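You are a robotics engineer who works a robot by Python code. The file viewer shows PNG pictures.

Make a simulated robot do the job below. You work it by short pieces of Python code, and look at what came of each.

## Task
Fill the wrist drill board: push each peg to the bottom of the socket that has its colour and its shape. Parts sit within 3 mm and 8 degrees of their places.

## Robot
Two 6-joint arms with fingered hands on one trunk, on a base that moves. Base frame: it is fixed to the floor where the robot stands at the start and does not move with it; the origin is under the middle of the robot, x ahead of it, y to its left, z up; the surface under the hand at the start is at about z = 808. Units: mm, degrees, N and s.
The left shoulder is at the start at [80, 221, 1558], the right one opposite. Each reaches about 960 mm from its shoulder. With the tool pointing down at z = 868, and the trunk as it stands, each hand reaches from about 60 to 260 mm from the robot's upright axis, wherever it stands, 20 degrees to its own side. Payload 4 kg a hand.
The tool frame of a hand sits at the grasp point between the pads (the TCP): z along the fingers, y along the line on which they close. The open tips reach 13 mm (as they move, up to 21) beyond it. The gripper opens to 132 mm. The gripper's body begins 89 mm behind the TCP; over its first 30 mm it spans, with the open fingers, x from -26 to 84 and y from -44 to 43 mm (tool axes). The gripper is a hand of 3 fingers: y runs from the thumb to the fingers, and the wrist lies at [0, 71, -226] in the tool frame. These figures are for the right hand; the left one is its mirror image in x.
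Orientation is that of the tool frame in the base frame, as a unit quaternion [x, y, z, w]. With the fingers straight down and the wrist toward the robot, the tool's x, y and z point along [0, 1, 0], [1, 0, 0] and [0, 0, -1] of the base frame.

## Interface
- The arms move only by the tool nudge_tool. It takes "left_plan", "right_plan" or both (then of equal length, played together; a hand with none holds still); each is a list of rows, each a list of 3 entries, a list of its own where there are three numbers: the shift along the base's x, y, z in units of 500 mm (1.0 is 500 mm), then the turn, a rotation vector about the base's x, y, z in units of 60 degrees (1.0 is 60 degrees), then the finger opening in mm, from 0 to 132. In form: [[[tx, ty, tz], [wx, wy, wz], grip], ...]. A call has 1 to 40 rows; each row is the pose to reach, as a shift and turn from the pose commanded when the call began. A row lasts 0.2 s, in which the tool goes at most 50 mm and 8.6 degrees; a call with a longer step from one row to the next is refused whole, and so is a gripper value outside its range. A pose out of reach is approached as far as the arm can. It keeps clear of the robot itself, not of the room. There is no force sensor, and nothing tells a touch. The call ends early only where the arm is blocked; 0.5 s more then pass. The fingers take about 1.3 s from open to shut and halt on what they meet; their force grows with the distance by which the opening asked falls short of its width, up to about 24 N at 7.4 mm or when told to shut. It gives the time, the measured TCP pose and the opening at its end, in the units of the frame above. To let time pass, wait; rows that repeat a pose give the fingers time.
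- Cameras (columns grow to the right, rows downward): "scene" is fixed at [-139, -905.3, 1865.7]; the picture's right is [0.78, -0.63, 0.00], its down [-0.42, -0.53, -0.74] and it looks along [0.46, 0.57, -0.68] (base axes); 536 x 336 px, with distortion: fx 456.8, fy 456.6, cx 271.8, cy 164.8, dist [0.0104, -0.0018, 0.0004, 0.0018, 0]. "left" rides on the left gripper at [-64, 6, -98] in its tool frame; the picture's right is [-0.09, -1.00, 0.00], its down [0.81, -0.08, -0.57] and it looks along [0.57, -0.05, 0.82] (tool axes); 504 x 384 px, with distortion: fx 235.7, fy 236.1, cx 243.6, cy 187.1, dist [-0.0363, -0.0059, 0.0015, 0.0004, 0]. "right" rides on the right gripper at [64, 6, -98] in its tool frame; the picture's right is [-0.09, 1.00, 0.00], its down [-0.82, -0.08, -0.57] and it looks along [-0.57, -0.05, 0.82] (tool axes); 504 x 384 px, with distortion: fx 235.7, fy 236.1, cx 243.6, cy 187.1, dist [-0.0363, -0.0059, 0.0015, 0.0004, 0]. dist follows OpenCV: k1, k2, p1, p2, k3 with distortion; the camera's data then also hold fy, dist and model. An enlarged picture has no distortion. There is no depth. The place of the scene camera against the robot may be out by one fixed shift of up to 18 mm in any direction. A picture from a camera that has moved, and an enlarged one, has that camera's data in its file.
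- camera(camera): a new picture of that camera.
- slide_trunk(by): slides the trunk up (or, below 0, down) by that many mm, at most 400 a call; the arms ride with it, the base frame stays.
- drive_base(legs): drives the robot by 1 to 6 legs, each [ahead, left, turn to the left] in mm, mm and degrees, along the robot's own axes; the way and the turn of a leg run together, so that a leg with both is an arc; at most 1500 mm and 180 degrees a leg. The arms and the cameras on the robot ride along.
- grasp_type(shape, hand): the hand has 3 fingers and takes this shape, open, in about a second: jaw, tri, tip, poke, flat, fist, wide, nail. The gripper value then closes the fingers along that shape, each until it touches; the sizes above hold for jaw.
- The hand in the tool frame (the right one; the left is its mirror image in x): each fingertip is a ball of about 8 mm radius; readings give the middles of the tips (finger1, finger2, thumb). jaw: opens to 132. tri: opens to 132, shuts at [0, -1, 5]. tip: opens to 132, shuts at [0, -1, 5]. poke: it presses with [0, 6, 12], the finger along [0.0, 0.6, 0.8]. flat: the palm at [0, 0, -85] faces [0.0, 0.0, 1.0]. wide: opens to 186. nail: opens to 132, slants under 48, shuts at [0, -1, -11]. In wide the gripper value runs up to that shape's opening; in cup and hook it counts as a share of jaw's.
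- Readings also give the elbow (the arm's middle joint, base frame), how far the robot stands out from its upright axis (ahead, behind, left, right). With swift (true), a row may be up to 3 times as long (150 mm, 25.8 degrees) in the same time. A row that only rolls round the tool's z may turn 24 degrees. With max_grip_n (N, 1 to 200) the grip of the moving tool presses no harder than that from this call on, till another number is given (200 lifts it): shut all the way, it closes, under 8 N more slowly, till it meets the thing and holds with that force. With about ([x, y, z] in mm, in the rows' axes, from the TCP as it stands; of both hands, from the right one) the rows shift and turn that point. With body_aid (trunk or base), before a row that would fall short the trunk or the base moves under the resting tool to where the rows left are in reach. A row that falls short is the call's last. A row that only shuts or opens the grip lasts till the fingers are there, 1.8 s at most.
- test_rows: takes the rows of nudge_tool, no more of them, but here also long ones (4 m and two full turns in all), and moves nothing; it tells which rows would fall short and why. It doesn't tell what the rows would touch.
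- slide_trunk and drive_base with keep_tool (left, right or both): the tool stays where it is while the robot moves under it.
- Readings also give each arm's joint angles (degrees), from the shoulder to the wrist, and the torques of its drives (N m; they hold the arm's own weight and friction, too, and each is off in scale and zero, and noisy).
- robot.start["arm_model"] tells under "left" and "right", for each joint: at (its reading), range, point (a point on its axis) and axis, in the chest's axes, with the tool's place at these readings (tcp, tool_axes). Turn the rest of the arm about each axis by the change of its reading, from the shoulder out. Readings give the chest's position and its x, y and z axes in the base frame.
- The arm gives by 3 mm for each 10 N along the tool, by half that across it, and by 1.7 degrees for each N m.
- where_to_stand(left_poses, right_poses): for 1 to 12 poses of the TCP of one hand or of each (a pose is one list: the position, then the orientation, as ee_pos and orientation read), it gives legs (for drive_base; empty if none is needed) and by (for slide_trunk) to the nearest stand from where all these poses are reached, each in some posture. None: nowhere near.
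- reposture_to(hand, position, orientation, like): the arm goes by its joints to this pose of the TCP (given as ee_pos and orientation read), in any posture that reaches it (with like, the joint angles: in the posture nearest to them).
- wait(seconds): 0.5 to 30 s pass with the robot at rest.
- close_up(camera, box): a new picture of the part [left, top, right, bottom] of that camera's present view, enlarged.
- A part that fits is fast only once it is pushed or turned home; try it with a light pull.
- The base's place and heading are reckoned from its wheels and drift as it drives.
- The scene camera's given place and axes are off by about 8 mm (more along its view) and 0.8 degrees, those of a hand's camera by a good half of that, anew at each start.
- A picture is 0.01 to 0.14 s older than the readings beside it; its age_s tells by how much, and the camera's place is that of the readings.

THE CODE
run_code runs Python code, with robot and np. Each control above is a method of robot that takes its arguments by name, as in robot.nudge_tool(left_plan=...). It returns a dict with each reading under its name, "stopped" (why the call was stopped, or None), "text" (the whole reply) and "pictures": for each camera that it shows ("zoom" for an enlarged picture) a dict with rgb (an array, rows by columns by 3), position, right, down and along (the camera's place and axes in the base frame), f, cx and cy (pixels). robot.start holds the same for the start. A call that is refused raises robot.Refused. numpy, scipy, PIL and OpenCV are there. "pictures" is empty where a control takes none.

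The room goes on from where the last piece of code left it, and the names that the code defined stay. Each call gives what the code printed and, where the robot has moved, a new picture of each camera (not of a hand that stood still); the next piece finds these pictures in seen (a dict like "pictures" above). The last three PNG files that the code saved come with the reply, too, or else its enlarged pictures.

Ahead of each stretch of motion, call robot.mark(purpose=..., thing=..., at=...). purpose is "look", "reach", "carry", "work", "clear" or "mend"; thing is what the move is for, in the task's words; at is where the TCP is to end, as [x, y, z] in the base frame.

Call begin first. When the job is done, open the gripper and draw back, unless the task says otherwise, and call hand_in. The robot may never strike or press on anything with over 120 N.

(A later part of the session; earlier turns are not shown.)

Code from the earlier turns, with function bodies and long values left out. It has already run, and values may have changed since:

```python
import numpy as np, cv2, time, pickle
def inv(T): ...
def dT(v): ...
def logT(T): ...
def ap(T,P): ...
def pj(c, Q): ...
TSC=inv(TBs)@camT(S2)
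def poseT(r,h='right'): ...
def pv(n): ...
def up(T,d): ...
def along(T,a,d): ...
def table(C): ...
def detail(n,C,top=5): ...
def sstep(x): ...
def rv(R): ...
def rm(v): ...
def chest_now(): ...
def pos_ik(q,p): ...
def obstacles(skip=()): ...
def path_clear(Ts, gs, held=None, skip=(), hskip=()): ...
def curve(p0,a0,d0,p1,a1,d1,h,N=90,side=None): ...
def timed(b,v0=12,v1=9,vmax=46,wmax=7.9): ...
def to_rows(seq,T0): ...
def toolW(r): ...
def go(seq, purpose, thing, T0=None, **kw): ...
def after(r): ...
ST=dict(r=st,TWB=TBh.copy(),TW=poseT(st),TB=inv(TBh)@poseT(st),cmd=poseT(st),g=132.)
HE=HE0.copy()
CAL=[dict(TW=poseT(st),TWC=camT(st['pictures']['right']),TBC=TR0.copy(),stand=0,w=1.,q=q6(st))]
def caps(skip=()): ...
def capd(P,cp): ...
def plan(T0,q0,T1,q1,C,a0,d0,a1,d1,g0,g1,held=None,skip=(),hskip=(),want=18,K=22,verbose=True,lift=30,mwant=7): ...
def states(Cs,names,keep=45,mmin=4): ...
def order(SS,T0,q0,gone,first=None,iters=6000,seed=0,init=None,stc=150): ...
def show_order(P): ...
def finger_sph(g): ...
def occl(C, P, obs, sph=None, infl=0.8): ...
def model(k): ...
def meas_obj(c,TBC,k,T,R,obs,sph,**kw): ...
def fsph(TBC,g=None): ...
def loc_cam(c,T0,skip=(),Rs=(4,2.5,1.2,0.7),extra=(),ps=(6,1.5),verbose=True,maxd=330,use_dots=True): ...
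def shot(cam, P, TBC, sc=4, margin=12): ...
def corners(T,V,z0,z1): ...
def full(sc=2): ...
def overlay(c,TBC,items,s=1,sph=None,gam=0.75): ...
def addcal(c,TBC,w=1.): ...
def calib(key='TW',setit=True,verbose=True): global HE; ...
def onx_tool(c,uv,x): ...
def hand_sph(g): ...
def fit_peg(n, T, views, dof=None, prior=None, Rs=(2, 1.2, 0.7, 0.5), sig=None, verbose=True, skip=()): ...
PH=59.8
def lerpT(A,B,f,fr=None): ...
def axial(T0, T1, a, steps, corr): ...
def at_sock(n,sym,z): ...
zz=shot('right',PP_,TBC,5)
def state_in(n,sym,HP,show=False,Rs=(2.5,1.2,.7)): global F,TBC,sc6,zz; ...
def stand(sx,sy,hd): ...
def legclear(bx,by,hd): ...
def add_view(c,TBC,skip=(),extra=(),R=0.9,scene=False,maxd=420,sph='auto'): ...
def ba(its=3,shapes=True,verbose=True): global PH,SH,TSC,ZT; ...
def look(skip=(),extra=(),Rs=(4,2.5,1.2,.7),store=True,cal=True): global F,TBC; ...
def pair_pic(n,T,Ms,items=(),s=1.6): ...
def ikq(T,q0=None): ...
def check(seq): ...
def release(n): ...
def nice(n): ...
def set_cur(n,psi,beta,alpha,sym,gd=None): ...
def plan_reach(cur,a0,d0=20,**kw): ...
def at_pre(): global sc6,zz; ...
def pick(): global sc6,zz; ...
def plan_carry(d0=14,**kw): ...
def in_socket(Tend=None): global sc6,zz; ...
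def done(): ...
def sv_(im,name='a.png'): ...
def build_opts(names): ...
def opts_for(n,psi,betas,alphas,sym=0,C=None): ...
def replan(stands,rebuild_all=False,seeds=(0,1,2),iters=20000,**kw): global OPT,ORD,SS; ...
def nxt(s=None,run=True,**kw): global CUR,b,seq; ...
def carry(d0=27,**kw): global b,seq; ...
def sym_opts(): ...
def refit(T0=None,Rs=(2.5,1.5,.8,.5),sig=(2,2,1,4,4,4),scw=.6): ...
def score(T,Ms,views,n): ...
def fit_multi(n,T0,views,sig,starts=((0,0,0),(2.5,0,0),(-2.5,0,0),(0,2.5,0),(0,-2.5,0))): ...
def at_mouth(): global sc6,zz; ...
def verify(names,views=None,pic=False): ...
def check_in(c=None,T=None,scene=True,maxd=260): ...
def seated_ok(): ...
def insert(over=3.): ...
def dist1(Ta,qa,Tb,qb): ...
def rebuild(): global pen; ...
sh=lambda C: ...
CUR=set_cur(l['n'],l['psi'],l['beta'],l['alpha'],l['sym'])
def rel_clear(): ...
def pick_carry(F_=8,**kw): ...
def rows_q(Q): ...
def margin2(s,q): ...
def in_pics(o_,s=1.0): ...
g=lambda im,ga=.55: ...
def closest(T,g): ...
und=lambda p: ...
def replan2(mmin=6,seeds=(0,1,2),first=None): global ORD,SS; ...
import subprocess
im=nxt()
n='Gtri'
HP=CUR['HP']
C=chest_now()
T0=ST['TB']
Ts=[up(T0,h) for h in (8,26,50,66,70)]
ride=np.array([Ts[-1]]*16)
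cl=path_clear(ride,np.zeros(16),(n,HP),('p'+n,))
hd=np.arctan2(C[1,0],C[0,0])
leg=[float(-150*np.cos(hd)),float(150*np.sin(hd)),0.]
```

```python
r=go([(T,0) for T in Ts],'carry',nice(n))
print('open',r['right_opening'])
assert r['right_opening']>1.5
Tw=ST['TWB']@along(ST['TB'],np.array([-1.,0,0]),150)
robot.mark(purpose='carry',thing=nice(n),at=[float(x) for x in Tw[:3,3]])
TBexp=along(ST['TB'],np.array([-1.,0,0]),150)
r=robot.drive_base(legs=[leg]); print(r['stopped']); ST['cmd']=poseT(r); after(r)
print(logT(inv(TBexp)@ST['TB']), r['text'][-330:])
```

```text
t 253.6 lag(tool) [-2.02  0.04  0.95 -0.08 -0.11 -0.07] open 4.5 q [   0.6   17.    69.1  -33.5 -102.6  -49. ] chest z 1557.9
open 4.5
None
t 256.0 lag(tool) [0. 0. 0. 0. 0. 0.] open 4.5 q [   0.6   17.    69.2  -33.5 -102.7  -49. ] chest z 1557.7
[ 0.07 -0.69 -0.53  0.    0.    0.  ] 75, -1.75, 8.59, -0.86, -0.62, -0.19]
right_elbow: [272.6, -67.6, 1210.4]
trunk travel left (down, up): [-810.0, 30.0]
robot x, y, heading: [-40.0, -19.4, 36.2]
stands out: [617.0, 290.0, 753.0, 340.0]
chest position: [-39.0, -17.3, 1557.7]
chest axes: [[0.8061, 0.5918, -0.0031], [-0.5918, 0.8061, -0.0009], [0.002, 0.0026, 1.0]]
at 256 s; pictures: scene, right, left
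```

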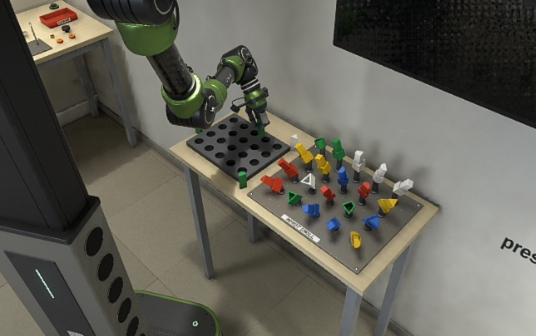

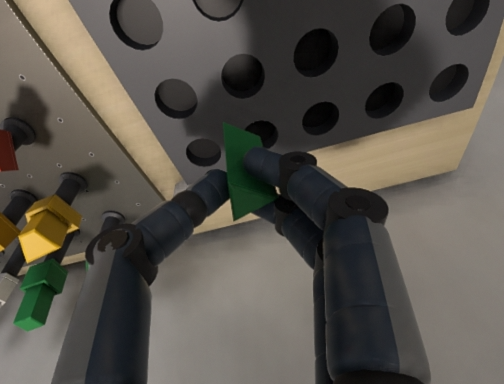

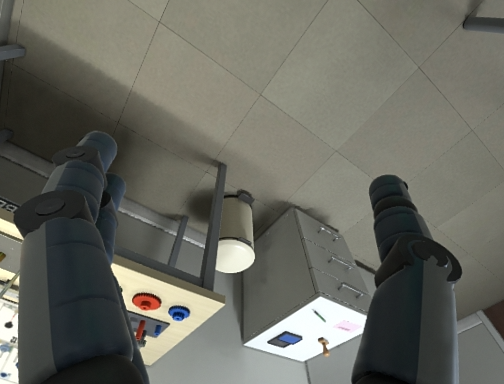

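```python
print(subprocess.run("grep -n -A26 '^def loc_cam' lib*.py | tail -28; grep -n -A14 '^def look' lib*.py | tail -16; grep -n -A16 '^def calib' lib*.py | tail -18; grep -n -A6 '^def addcal' lib*.py | tail -8; grep -n -A8 '^def overlay' lib*.py | tail -10",shell=True,capture_output=True,text=True).stdout)
F=full(2); TB0=ST['TB'].copy()
ex=[('p'+n,ST['TB']@HP,pv(n),0,PH)]
TBC=loc_cam(F,ST['TB']@HE,skip=('pGtri',),Rs=(10,8,6,4,2.5,1.2,.7),ps=(15,2),use_dots=False)
print('shift',logT(inv(TB0)@TBC@inv(HE)), (TBC@inv(HE))[:3,3]-TB0[:3,3])
```

```text
lib8.py:26:def loc_cam(c,T0,skip=(),Rs=(4,2.5,1.2,0.7),extra=(),ps=(6,1.5),verbose=True,maxd=330,use_dots=True):
lib8.py-27-    T=T0.copy(); obs=obstacles(skip); H,W=c['rgb'].shape[:2]
lib8.py-28-    for R in Rs:
lib8.py-29-        sph=fsph(T); Ms=[]
lib8.py-30-        for k,To,V,z0,z1 in obs:
lib8.py-31-            Q=ap(inv(T)@To,[0,0,(z0+z1)/2])
lib8.py-32-            if Q[2]<30 or np.linalg.norm(Q)>maxd: continue
lib8.py-33-            u=pj(c,Q)
lib8.py-34-            if u[0]<-60 or u[1]<-60 or u[0]>W+60 or u[1]>H+60: continue
lib8.py-35-            M=meas_obj(c,T,k,To,R,obs+list(extra),sph,step=8)
lib8.py-36-            if M is not None: Ms.append((M,To,V,z0,z1,(0.6 if k[1]=='W' else 1)*min(1,200/np.linalg.norm(Q))*(0.3 if k[1:] in RACK and k[0]=='p' else 1),k))
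lib8.py-37-        D=find_dots(withT(c,T),np.eye(4),max(1.5*R,1.5),0.75) if use_dots else []
lib8.py-38-        if D:
lib8.py-39-            P=DOTS[[d[0] for d in D]];uv=np.array([d[1] for d in D]); kk=occl(T[:3,3],P,obs+list(extra),sph,2.5); P=P[kk];uv=uv[kk]
lib8.py-40-        else: P=np.zeros((0,3));uv=np.zeros((0,2))
lib8.py-41-        piv=dT([0,0,150,0,0,0])
lib8.py-42-        def f(v):
lib8.py-43-            T2=T@piv@dT(v)@inv(piv); iT=inv(T2); o=[w*M['w']*mres(M,iT@To,V,z0,z1) for M,To,V,z0,z1,w,k in Ms]
lib8.py-44-            if len(P): Q=ap(iT,P); o.append(3*((pj(c,Q)-uv)*Q[:,2:]/c['f']).ravel())
lib8.py-45-            o.append(0.2*logT(inv(T0)@T2)/np.repeat(ps,3)); return np.concatenate(o)
lib8.py-46-        r=least_squares(f,np.zeros(6),loss='cauchy',f_scale=max(0.15,R/4)); T=T@piv@dT(r.x)@inv(piv)
lib8.py-47-    if verbose: print('loc: dots',len(P),'objs',len(Ms),'n',len(r.fun),'med %.2f'%np.median(np.abs(r.fun)),'in %.2f'%(np.abs(r.fun)<.3).mean(),'d(tool)',logT(inv(T0@inv(HE))@T@inv(HE)))
lib8.py-48-    return T
lib8.py-49-def shot(cam,P,TBC,sc=4,margin=12):
lib8.py-50-    # enlarged picture that holds the board points P
lib8.py-51-    W,H,f,cx,cy=(504,384,235.7,243.6,187.1) if cam=='right' else (536,336,456.8,271.8,164.8)
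lib8.py-52-    u=pj(dict(f=f,cx=cx,cy=cy),ap(inv(TBC),P)); lo=u.min(0)-margin;hi=u.max(0)+margin; m=(lo+hi)/2
lib12.py:57:def look(skip=(),extra=(),Rs=(4,2.5,1.2,.7),store=True,cal=True):
lib12.py-58-    global F,TBC
lib12.py-59-    F=full(2); TBC=loc_cam(F,ST['TB']@HE,skip=skip,Rs=Rs,extra=extra); ST['TB']=TBC@inv(HE)
lib12.py-60-    if store:
lib12.py-61-        v=add_view(F,TBC,skip,extra)
lib12.py-62-        if cal: addcal(F,TBC); v['cal']=len(CAL)-1
lib12.py-63-        ba(2,False,False); TBC=v['T']; ST['TB']=TBC@inv(HE)
lib12.py-64-def pair_pic(n,T,Ms,items=(),s=1.6):
lib12.py-65-    a_=overlay(zz,TBC,[('p'+n,T,pv(n),0,PH,Ms[0])]+list(items),s); h=a_.shape[0]
lib12.py-66-    b_=overlay(sc6,TSC,[('p'+n,T,pv(n),0,PH,Ms[1] if len(Ms)>1 else None)]+list(items),3)
lib12.py-67-    u=(pj(sc6,ap(inv(TSC)@T,[0,0,20]))*3).astype(int);y0=int(np.clip(u[1]-h//2,0,b_.shape[0]-h));x0=int(np.clip(u[0]-240,0,b_.shape[1]-480))
lib12.py-68-    return np.hstack([a_,b_[y0:y0+h,x0:x0+480]])
lib12.py-69-def ikq(T,q0=None):
lib12.py-70-    qq,mm=ik_all(T[None],chest_now()); return qq[0,0],mm[0,0]
lib12.py-71-def check(seq):
lib9.py:5:def calib(key='TW',setit=True,verbose=True):
lib9.py-6-    global HE
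lib9.py-7-    ns=max(c['stand'] for c in CAL)+1; W0=[]
lib9.py-8-    for s in range(ns):
lib9.py-9-        c=[c for c in CAL if c['stand']==s][0]; W0.append(c['TW']@HE@inv(c['TBC']))
lib9.py-10-    def un(x): return mkT(dT(x[:6])[:3,:3]@HEN[:3,:3],HEN[:3,3]+x[:3]),[W0[s]@dT(x[6+6*s:12+6*s]) for s in range(ns)]
lib9.py-11-    def f(x):
lib9.py-12-        H,W=un(x); o=[]
lib9.py-13-        for c in CAL:
lib9.py-14-            Tw=c[key]@inv(HEN) if key=='TWC' else c[key]
lib9.py-15-            o.append(c['w']*logT(inv(Tw)@W[c['stand']]@c['TBC']@inv(H))/[.6,.6,.6,.15,.15,.15])
lib9.py-16-        o.append(x[:6]/[4,4,4,.5,.5,.5])
lib9.py-17-        for w in W: o.append(np.r_[np.degrees(w[:2,2])/0.15,(w[2,3]-808)/2])
lib9.py-18-        return np.concatenate(o)
lib9.py-19-    r=least_squares(f,np.zeros(6+6*ns),loss='soft_l1',f_scale=2); H,W=un(r.x)
lib9.py-20-    res=r.fun[:6*len(CAL)].reshape(-1,6)*[.6,.6,.6,.15,.15,.15]
lib9.py-21-    if verbose: print(key,'HE',r.x[:6],'TWB',logT(W[-1]),'rms',np.sqrt((res**2).mean(0)))
lib9.py:3:def addcal(c,TBC,w=1.):
lib9.py-4-    CAL.append(dict(TW=ST['TW'].copy(),TWC=camT(c),TBC=TBC.copy(),stand=ST.get('stand',0),w=w,q=q6(ST['r']),cmd=ST['cmd'].copy(),g=ST['r']['right_opening'],t=ST['r']['clock']))
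lib9.py-5-def calib(key='TW',setit=True,verbose=True):
lib9.py-6-    global HE
lib9.py-7-    ns=max(c['stand'] for c in CAL)+1; W0=[]
lib9.py-8-    for s in range(ns):
lib9.py-9-        c=[c for c in CAL if c['stand']==s][0]; W0.append(c['TW']@HE@inv(c['TBC']))
lib8.py:64:def overlay(c,TBC,items,s=1,sph=None,gam=0.75):
lib8.py-65-    im=cv2.resize(np.clip(255*(c['rgb']/255.)**gam,0,255).astype(np.uint8),None,fx=s,fy=s,interpolation=cv2.INTER_CUBIC)
lib8.py-66-    for it in items:
lib8.py-67-        k,T,V,z0,z1=it[:5]; draw(im,c,inv(TBC)@T,V,z0,z1,s=s,color=(255,0,255) if k[0]=='s' else (0,0,0) if k[1]=='W' else (255,255,255),M=it[5] if len(it)>5 else None)
lib8.py-68-    if sph is not None:
lib8.py-69-        for p in sph:
lib8.py-70-            Q=ap(inv(TBC),p[:3])
lib8.py-71-            if Q[2]>25: u=pj(c,Q); cv2.circle(im,(int(u[0]*s),int(u[1]*s)),int(p[3]*c['f']/Q[2]*s),(0,255,0),1)
lib8.py-72-    return im

loc: dots 0 objs 2 n 57 med 0.09 in 0.91 d(tool) [-0.65 -2.42 -0.55 -0.52  0.3  -0.01]
shift [-0.65 -2.42 -0.55 -0.52  0.3  -0.01] [ 0.08 -2.52  0.5 ]
at 256 s; pictures: 801_zoom.png, 802_zoom.png, 803_zoom.png
```

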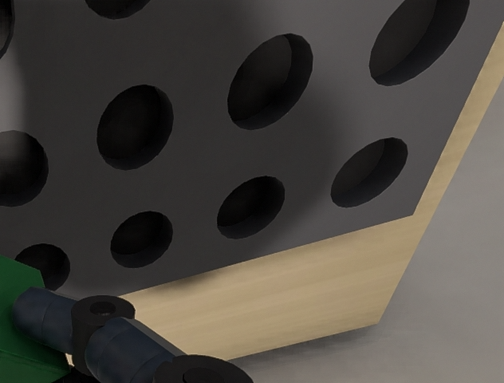

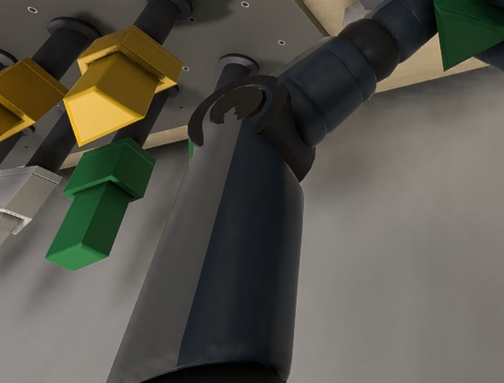

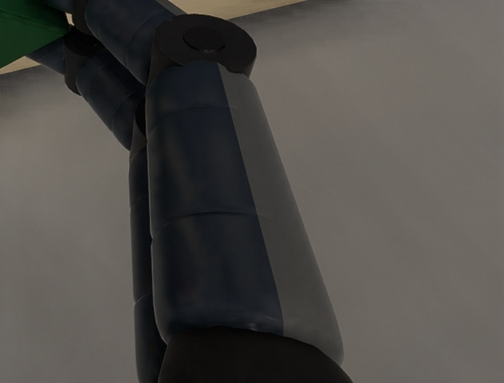

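```python
T1=loc_cam(F,TB0@HE,skip=('pGtri',),Rs=(4,2.5,1.2,.7),ps=(5,.3),maxd=450,extra=ex)
Tb=T1@inv(HE); print('hand cam shift',Tb[:3,3]-TB0[:3,3],np.degrees(rv(Tb[:3,:3]@TB0[:3,:3].T)))
Tp=Tb@HP; P=corners(Tp,pv(n),0,PH); sc6=shot('scene',P,TSC,6)
a=overlay(F,T1,[o for o in obstacles(('pGtri',)) if np.linalg.norm(o[1][:3,3]-Tb[:3,3])<450]+[('p'+n,Tp,pv(n),0,PH)],1)
b_=overlay(sc6,TSC,[('p'+n,Tp,pv(n),0,PH)],2)
sv_(a); sv_(b_,'b.png')
```

```text
loc: dots 7 objs 4 n 113 med 0.10 in 0.94 d(tool) [-0.23 -1.    0.25 -0.06  0.05  0.15]
hand cam shift [ 0.08 -1.01 -0.27] [ 0.09  0.04 -0.13]
at 256 s; pictures: a.png, b.png
```

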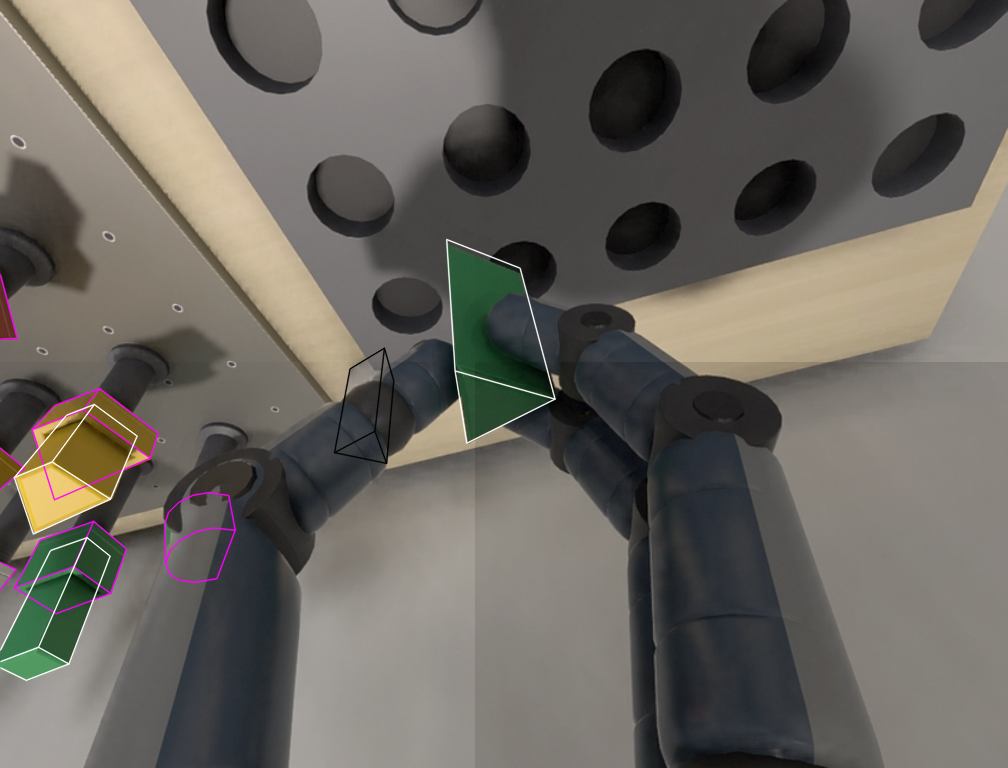

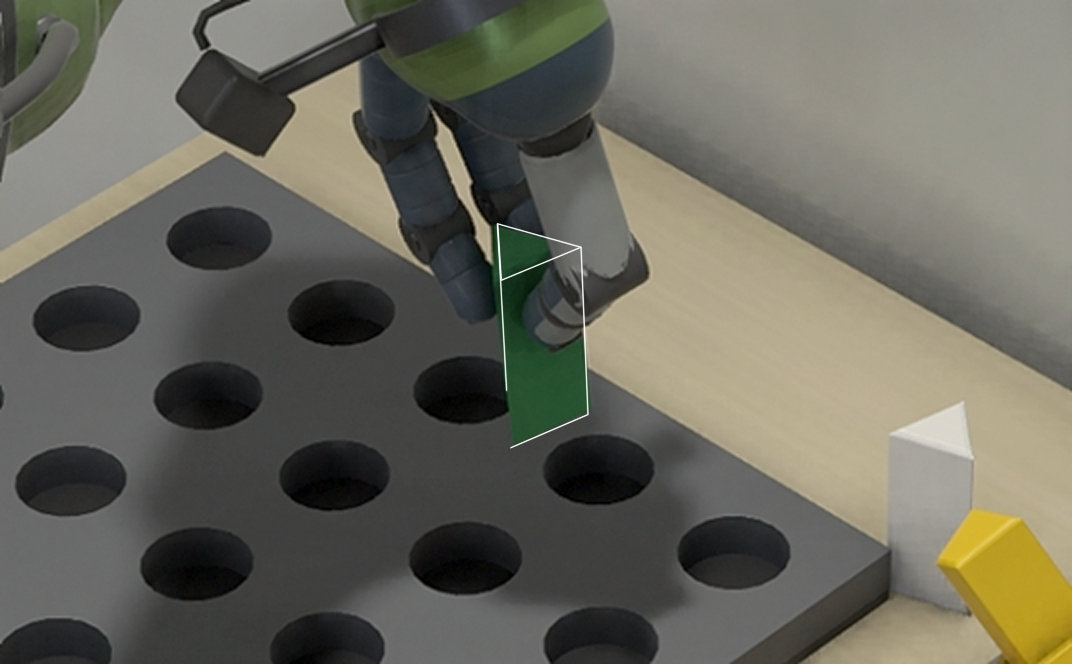

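```python
TBC=T1; ST['stand']=2; ST['TB']=TBC@inv(HE); old=ST['TWB'].copy()
v=add_view(F,TBC,('pGtri',),ex); addcal(F,TBC); v['cal']=len(CAL)-1; ba(2,False); calib()
ST['TB']=inv(ST['TWB'])@ST['TW']; print(logT(inv(old)@ST['TWB']), ST['TB'][:3,3]-Tb[:3,3])
sym_opts()
b,seq=plan_carry(d0=0); print(len(seq),check(seq))
cl=path_clear(np.array([at_sock(n,0,z)@inv(HP) for z in (9,0,-10,-26)]),np.zeros(4),None,('p'+n,)); print(sorted((round(float(d.min()),1),k) for k,d in cl.items())[:4])
```

```text
BA med 0.074 ZT -7.36 PH 60.09 SH 28.85 {'sq': [18.87], 'tri': [26.61], 'trap': [23.71, 10.75, 20.84], 'D': [12.39, 4.26]} {'sq': [27.93], 'tri': [42.36], 'trap': [36.02, 17.47, 29.96], 'D': [12.32, 4.24, 4.6]}
TW HE [ 5.38  4.75  0.28  0.21 -0.11  0.12] TWB [ 614.87 -250.02  808.66    0.01   -0.02    6.8 ] rms [0.64 0.7  0.53 0.1  0.09 0.08]
[ 0.99  0.9   0.08 -0.01 -0.    0.14] [-0.24  0.06  0.28]
0 [7. 8.] [  9. -29.  93. -65. -73.   2.] (14, 'sGtri')
120 [-3.  2.] [ 58. -33.  96. 111. -31.  47.] (14, 'sGtri')
240 [0. 5.] [ 35. -28. 106.  10. -63.  45.] (14, 'sGtri')
margins 7 8
plan L 317 (direct 294) rot 48 (direct 47) margin 7 minJ6 73 reach 0.0 low [(10.8, 'hiRtri', 55), (16.6, 'hiRtrap', 50), (18.1, 'hsRtri', 56)] ends [(9.0, 'hsGtri'), (38.7, 'henv'), (39.2, 'iRtri')] q1 [  8.6  -29.18  92.88 -64.8  -72.68   1.95]
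11 True
[(10.1, 'sGtri'), (21.0, 'iRtri'), (25.6, 'sRtri'), (35.7, 'iBtrap')]
at 256 s; pictures: scene
```

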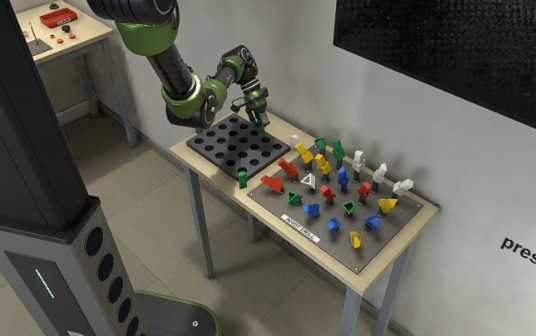

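```python
b,seq=plan_carry(d0=0,want=27); 
if b['low'][0][0]>13 and check(seq):
    go(seq,'carry',nice(n)); sv_(at_mouth())
else: print('NOT RUN')
```

```text
margins 7 8
plan L 329 (direct 294) rot 50 (direct 47) margin 7 minJ6 73 reach 0.0 low [(17.7, 'hiRtri', 55), (19.0, 'hsGtri', 80), (24.7, 'hiRtrap', 52)] ends [(9.0, 'hsGtri'), (38.7, 'henv'), (39.4, 'iRtri')] q1 [  8.6  -29.18  92.88 -64.8  -72.68   1.95]
t 259.1 lag(tool) [ 0.23 -0.59  0.43 -0.05  0.08 -0.07] open 4.6 q [  8.6 -28.9  92.6 -64.8 -72.8   1.9] chest z 1556.9
loc: dots 10 objs 15 n 293 med 0.12 in 0.86 d(tool) [ 0.16  0.11 -0.49  0.08 -0.14  0.02]
peg Gtri n [43, 36] med 0.06 moved [ 0.    0.    0.02 -0.01 -0.01 -0.  ] sd [0.06 0.08 0.09 0.19 0.13 0.26]
scores [41, 40, 40, 40, 27, 22] moved [ 0.53 -1.03  0.97  2.38  2.8   0.06]
peg in socket [-1.03  0.78 10.06  2.49  2.86  0.08]
at 259 s; pictures: scene, right, a.png
```

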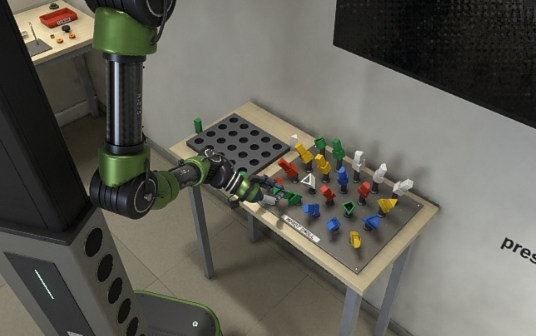

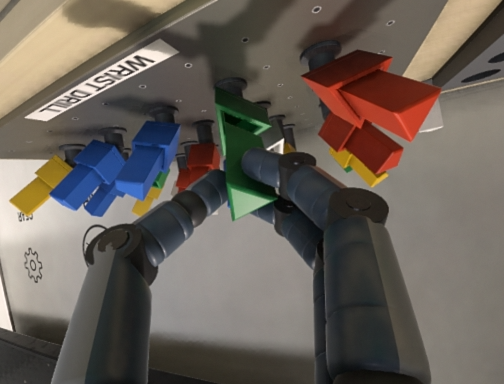

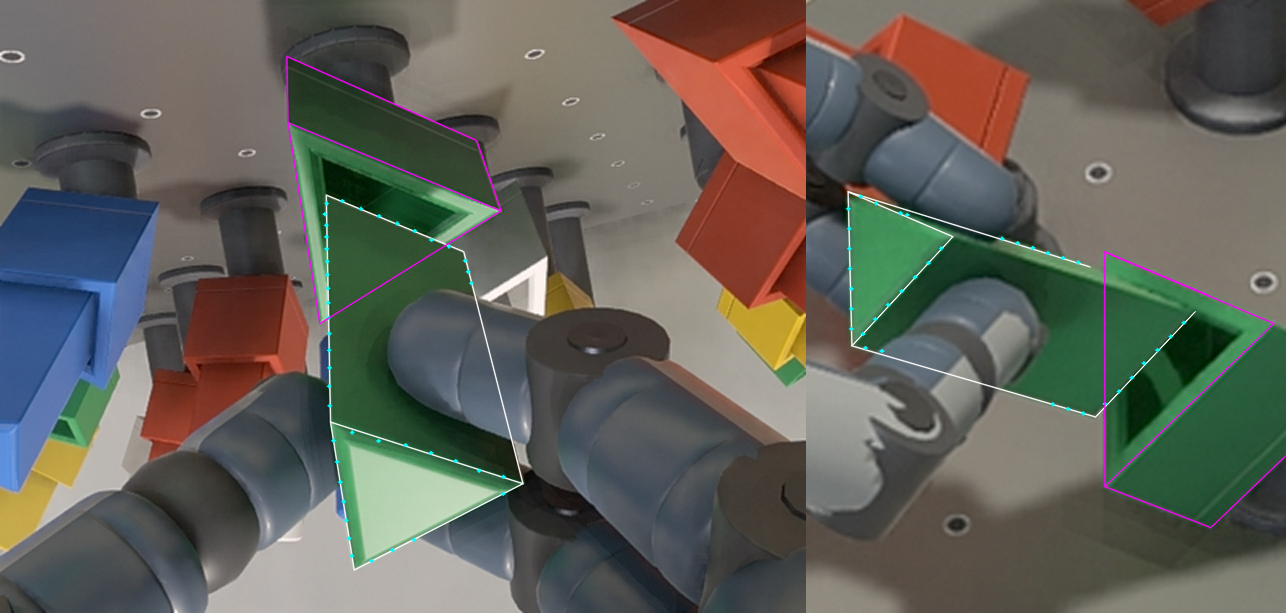

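```python
HP=CUR['HP']
Ts=[at_sock(n,CUR['sym'],z)@inv(HP) for z in (5,1,-4,-10,-16,-22,-26)]
print([np.round(ikq(T)[1]) for T in Ts])
if check([(T,0) for T in Ts]): sv_(insert())
```

```text
[np.float64(7.0), np.float64(7.0), np.float64(7.0), np.float64(7.0), np.float64(7.0), np.float64(8.0), np.float64(8.0)]
t 261.0 lag(tool) [-1.03  0.69 -2.57  0.01  0.23 -0.17] open 4.9 q [ 15.6 -24.   87.9 -63.8 -68.4  -4.8] chest z 1557.0
dtq [ 0.09  5.18  0.12 -0.16 -0.2   0.28 -0.09] give [-1.26  1.28 -3.  ]
loc: dots 9 objs 13 n 229 med 0.12 in 0.83 d(tool) [ 0.82 -0.73 -0.06  0.05 -0.03 -0.02]
tool vs target [-0.7   0.46 -2.55  0.04  0.31 -0.14]
peg Gtri n [32, 32] med 0.04 moved [0.04 0.14 0.26 0.46 0.17 0.15] sd [0.08 0.19 0.08 0.39 0.2  0.3 ]
PEG IN SOCKET [ -0.34   0.38 -23.1    0.24  -0.03   0.3 ]
at 261 s; pictures: scene, right, a.png
```

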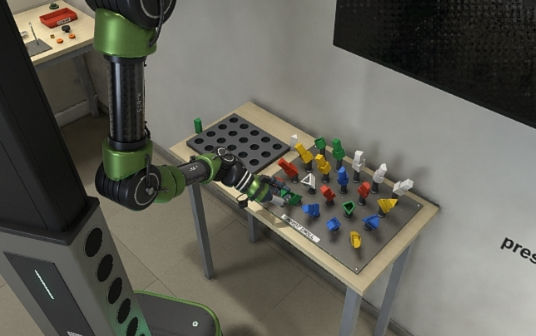

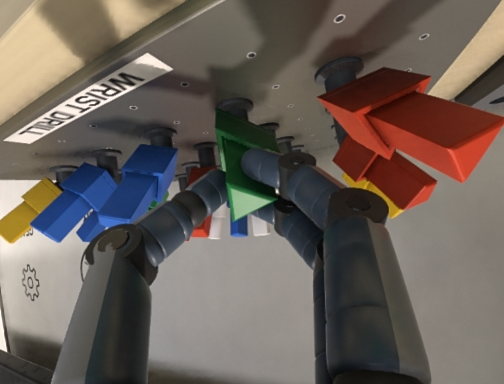

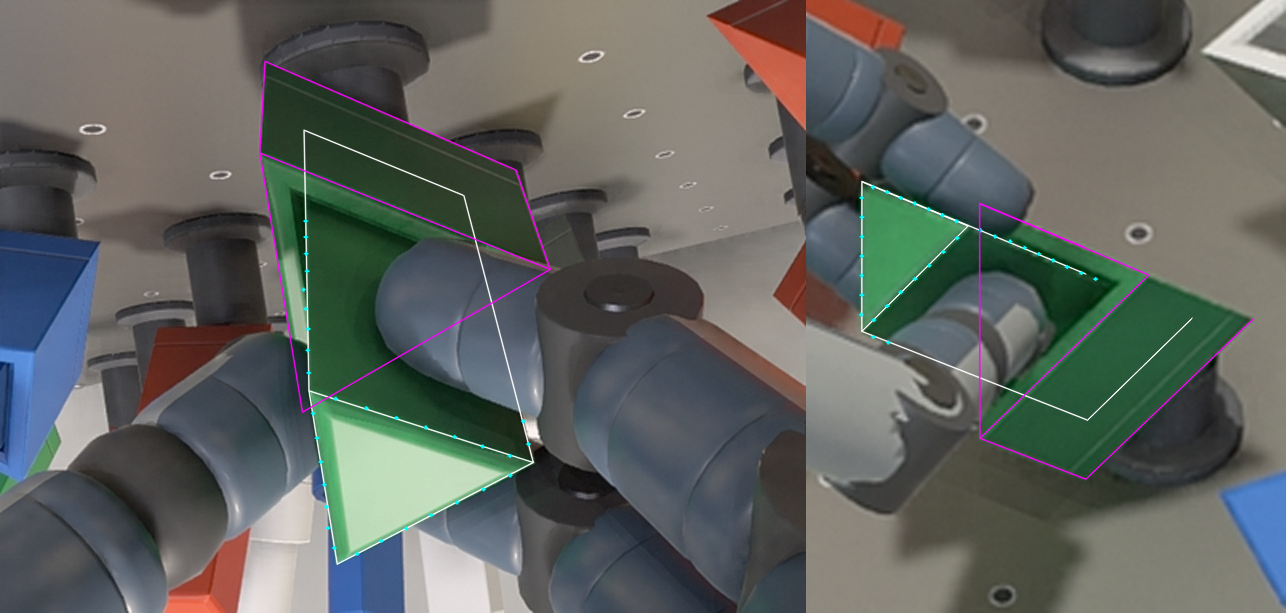

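```python
calib()
assert rel_clear(); done()
im=nxt(want=20)
if im is not None: sv_(im)
```

```text
TW HE [ 5.38  4.75  0.27  0.21 -0.12  0.12] TWB [ 615.3  -249.96  808.47    0.06    0.03    6.86] rms [0.64 0.69 0.52 0.1  0.09 0.08]
release room [(15, 'sGtri'), (20, 'sRtri'), (21, 'iRtri')]
t 262.3 lag(tool) [-1.38 -0.02 -0.93  0.01  0.23 -0.17] open 33.5 q [ 15.7 -23.8  87.7 -63.8 -68.3  -4.7] chest z 1558.4
plan L 204 (direct 170) rot 42 (direct 42) margin 7 minJ6 68 reach 0.0 low [(15.1, 'iGtri', 12), (21.9, 'pGD', 88), (22.1, 'iRtri', 35)] ends [(3.3, 'iGtri'), (11.7, 'pGD'), (13.7, 'sGtri')] q1 [   1.93  -12.46   97.62  -27.82 -101.66  -41.69]
GD 9 rows ok
t 264.6 lag(tool) [-0.07 -1.86 -1.39 -0.33 -0.21  0.  ] open 21.4 q [   2.2  -13.    98.1  -27.8 -101.2  -41.5] chest z 1558.1
loc: dots 12 objs 9 n 179 med 0.11 in 0.87 d(tool) [-0.59  0.05 -0.71 -0.    0.02  0.04]
peg GD n [28, 51] med 0.06 moved [ 0.01  0.18  0.    0.   -0.   -2.41] sd [0.07 0.05 0.45]
tool vs target [-0.19 -2.12 -0.43 -0.84  0.03 -2.73]
clear [(18.1, 'env'), (35.3, 'iRtri')]
at 265 s; pictures: scene, right, a.png
```

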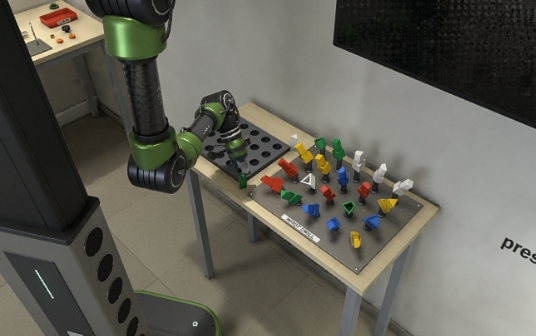

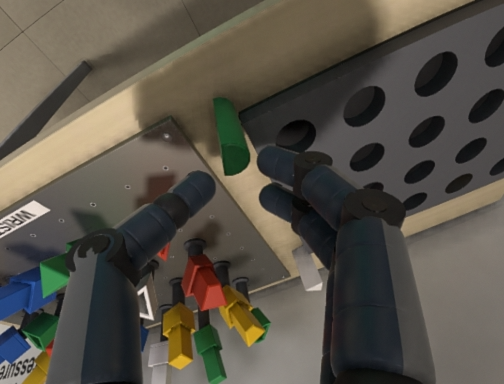

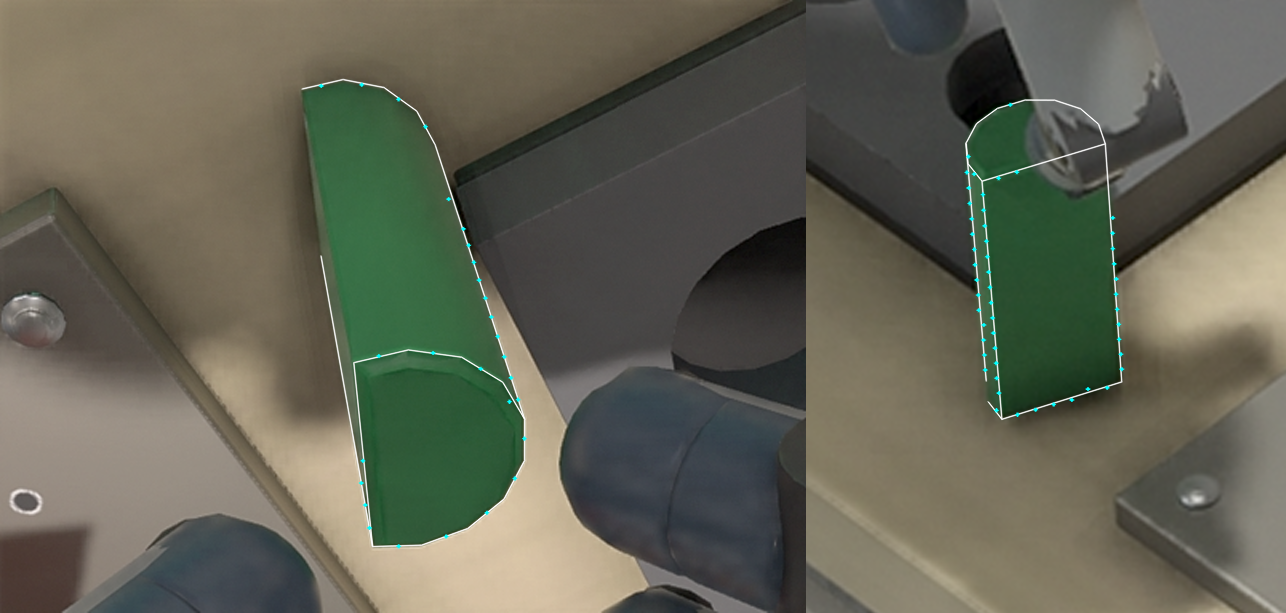

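```python
sv_(pick(10)); sym_opts()
```

```text
t 267.0 lag(tool) [ 0.18 -0.2  -0.95 -0.18 -0.02 -0.03] open 8.6 q [  1.5 -10.5  89.9 -26.5 -98.3 -36.2] chest z 1558.1
[[11.5, 10.9, 4.9], [-11.7, 11.3, 6.7], [-0.1, -13.8, 3.9]] w 12.8
loc: dots 8 objs 9 n 164 med 0.10 in 0.85 d(tool) [-0.12  0.04  0.16  0.1   0.02  0.  ]
tool vs target [ 1.03  1.41  1.16  0.2   0.17 -0.14]
peg GD n [23, 35] med 0.04 moved [-0.33  1.55  0.6   0.52 -1.01 -4.39] sd [0.09 0.1  0.16 0.2  0.17 0.57]
in hand [-0.97  0.1  -1.62  0.05 -1.86  4.35]
0 [27. 29.] [ 19.  27.  58.  -5. -63. 145.] (9, 'sGD')
at 267 s; pictures: scene, right, a.png
```

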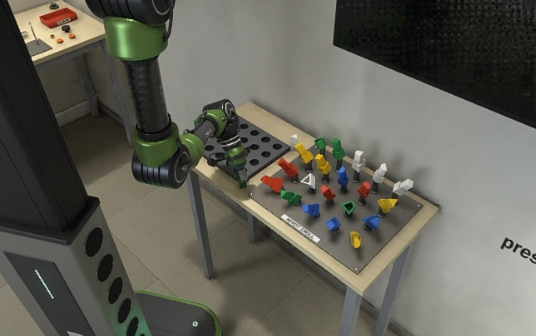

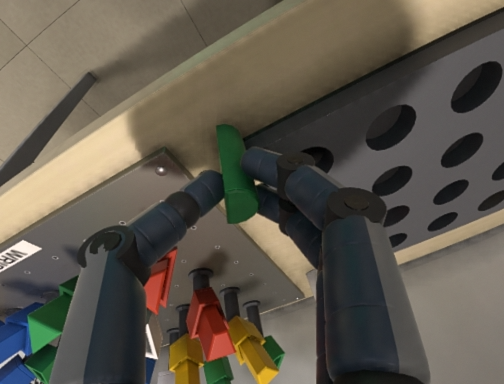

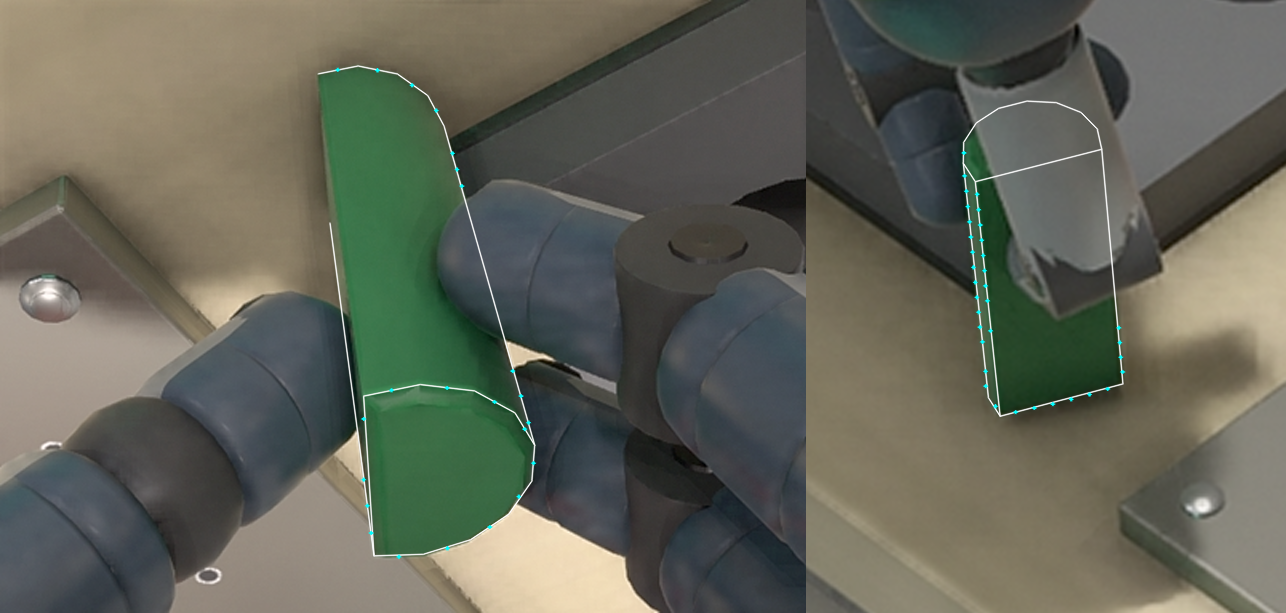

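```python
b,seq=plan_carry(d0=27,want=23)
if b['low'][0][0]>13 and check(seq):
    go(seq,'carry',nice(CUR['n'])); sv_(at_mouth())
else: print('NOT RUN')
```

```text
margins 27 29
plan L 329 (direct 287) rot 206 (direct 158) margin 13 minJ6 63 reach 0.0 low [(12.8, 'henv', 12), (20.5, 'hsGD', 88), (23.7, 'hiYtrap', 66)] ends [(-3.9, 'henv'), (9.0, 'hsGD'), (16.0, 'env')] q1 [ 18.98  26.62  57.58  -4.89 -63.34 144.58]
NOT RUN
at 267 s; pictures: none, as the robot has not moved
```

```python
if check(seq):
    go(seq,'carry',nice(CUR['n'])); sv_(at_mouth())
```

```text
t 273.3 lag(tool) [-2.47 -0.49  0.27 -0.11  0.2  -0.29] open 8.1 q [ 18.8  26.3  58.2  -4.9 -63.5 144.6] chest z 1556.8
loc: dots 9 objs 12 n 226 med 0.11 in 0.89 d(tool) [ 1.34  0.52 -0.4   0.02 -0.21 -0.07]
peg GD n [34, 22] med 0.05 moved [ 0.05 -0.01 -0.09 -0.04  0.08 -0.35] sd [0.11 0.06 0.16 0.17 0.26 0.56]
scores [26, 24, 22, 21, 21, 21] moved [ 0.08 -0.09  0.06  0.74  0.02  2.9 ]
peg in socket [ 1.3  -0.29  8.92  0.71  0.08  3.01]
at 273 s; pictures: scene, right, a.png
```

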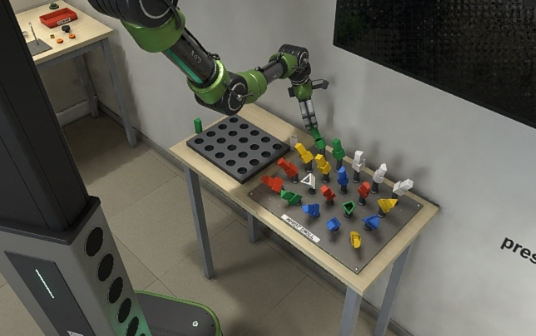

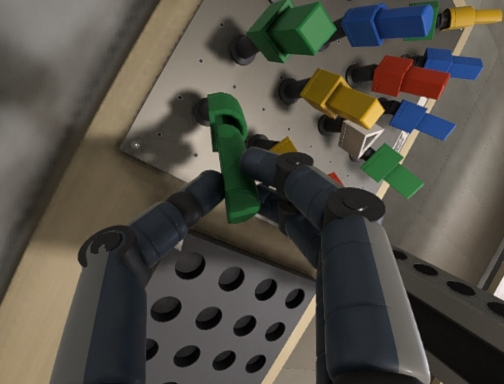

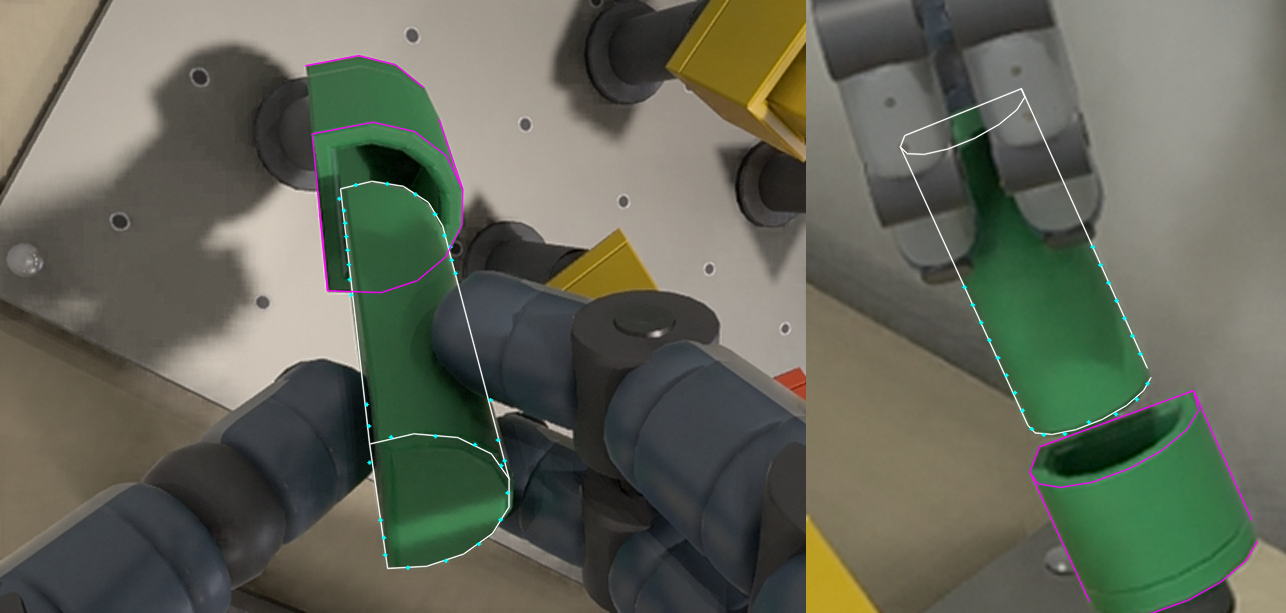

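```python
n='GD'; T=CUR['T']
z6=shot('right',corners(T,pv(n),40,PH),TBC,6,margin=8)
a=overlay(z6,TBC,[('p'+n,T,pv(n),0,PH)],2,gam=0.6)
raw=overlay(z6,TBC,[],2,gam=0.6)
sv_(np.hstack([raw,a]),'b.png')
sv_(refit())
```

```text
peg GD n [36, 22] med 0.08 moved [ 0.03  0.15 -0.02 -0.54  0.18 -0.33] sd [0.11 0.07 0.15 0.16 0.27 0.64]
peg in socket [ 1.24 -0.42  8.91  0.16  0.24  2.68]
at 273 s; pictures: a.png
```

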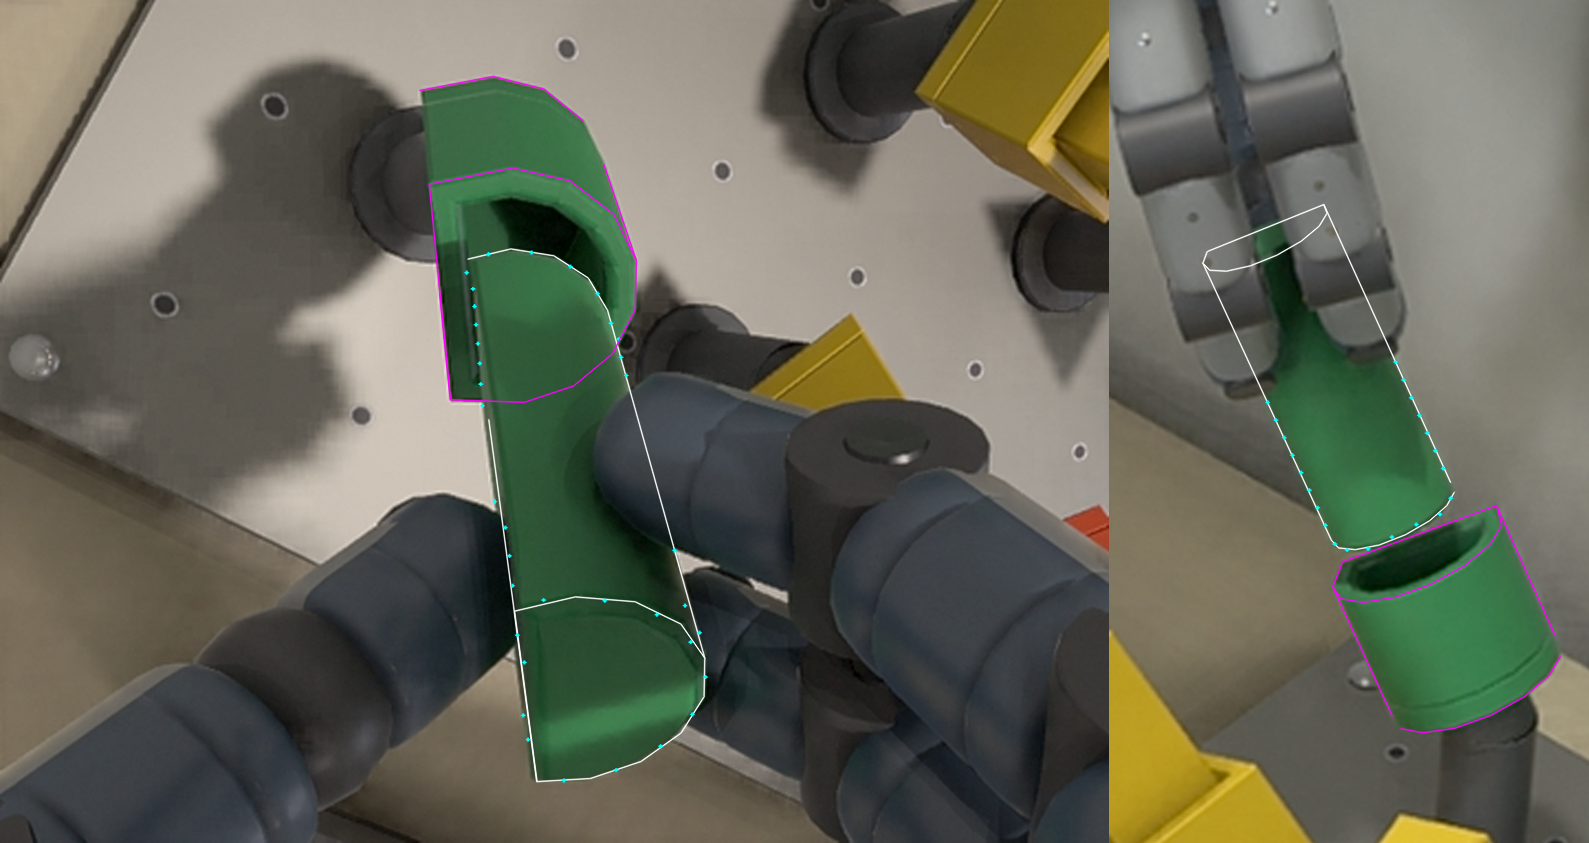

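View /b.png

```text
The path /b.png does not exist. Please provide a valid path.
```

```python
T=CUR['T']
z6=shot('right',corners(T,pv(n),50,PH),TBC,6,margin=6)
raw=overlay(z6,TBC,[],2,gam=0.55)
P=pj(z6,ap(inv(TBC),corners(T,pv(n),PH-1,PH)))*2; x0,y0=(P.min(0)-50).astype(int); x1,y1=(P.max(0)+50).astype(int); x0=max(x0,0);y0=max(y0,0)
ims=[raw]+[overlay(z6,TBC,[('p'+n,T@dT([0,0,0,0,0,d]),pv(n),0,PH)],2,gam=0.55) for d in (0,-2.7)]
sv_(np.hstack([i[y0:y1,x0:x1] for i in ims]),'b.png')
```

```text
at 273 s; pictures: b.png
```

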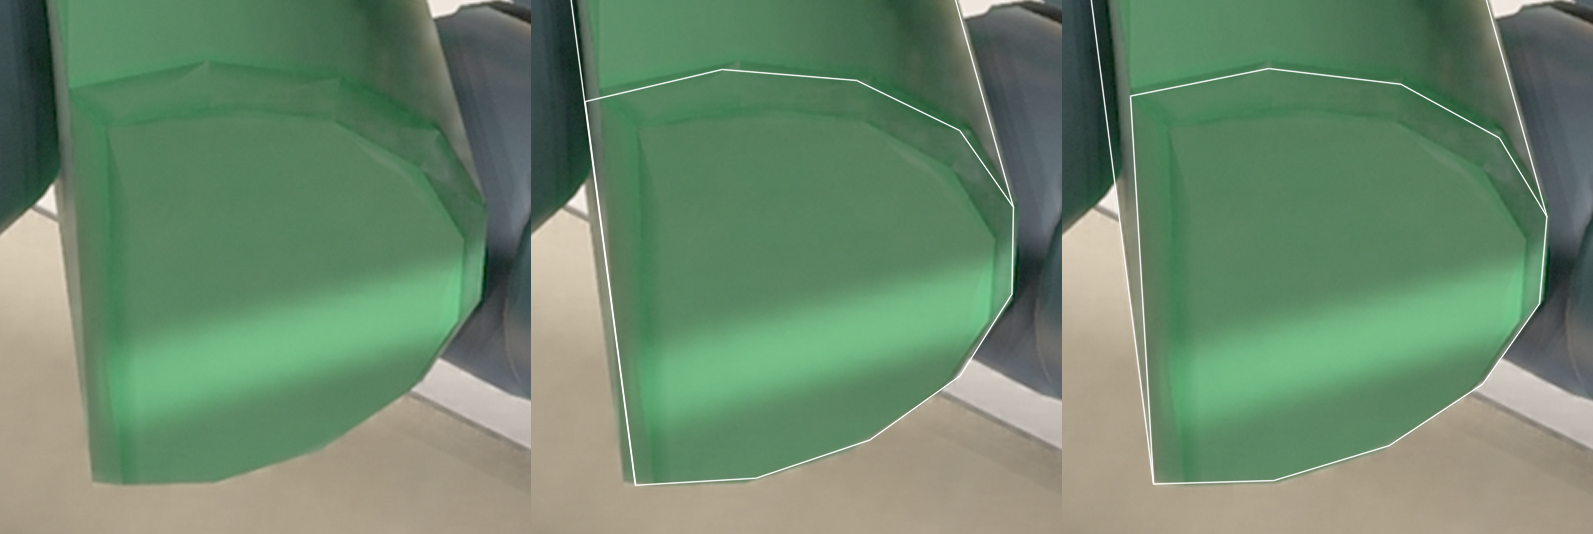

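```python
T0=CUR['T']@dT([0,0,0,0,0,-2.9])
T,Ms=fit_peg(n,T0,[(zz,TBC,1),(sc6,TSC,.6)],Rs=(.5,.4,.3),sig=np.array([.4,.4,.4,.7,.7,.4]))
print('peg in socket',logT(inv(at_sock(n,CUR['sym'],0))@T))
ims=[raw,overlay(z6,TBC,[('p'+n,T,pv(n),0,PH)],2,gam=0.55)]
sv_(np.hstack([i[y0:y1,x0:x1] for i in ims]),'b.png'); sv_(pair_pic(n,T,Ms,[('s'+n,*model('s'+n))]))
```

```text
peg GD n [19, 22] med 0.04 moved [ 0.09  0.1  -0.09 -0.13  0.02  0.07] sd [0.1  0.06 0.13 0.16 0.23 0.46]
peg in socket [ 1.33 -0.39  8.81  0.03  0.26 -0.15]
at 273 s; pictures: b.png, a.png
```

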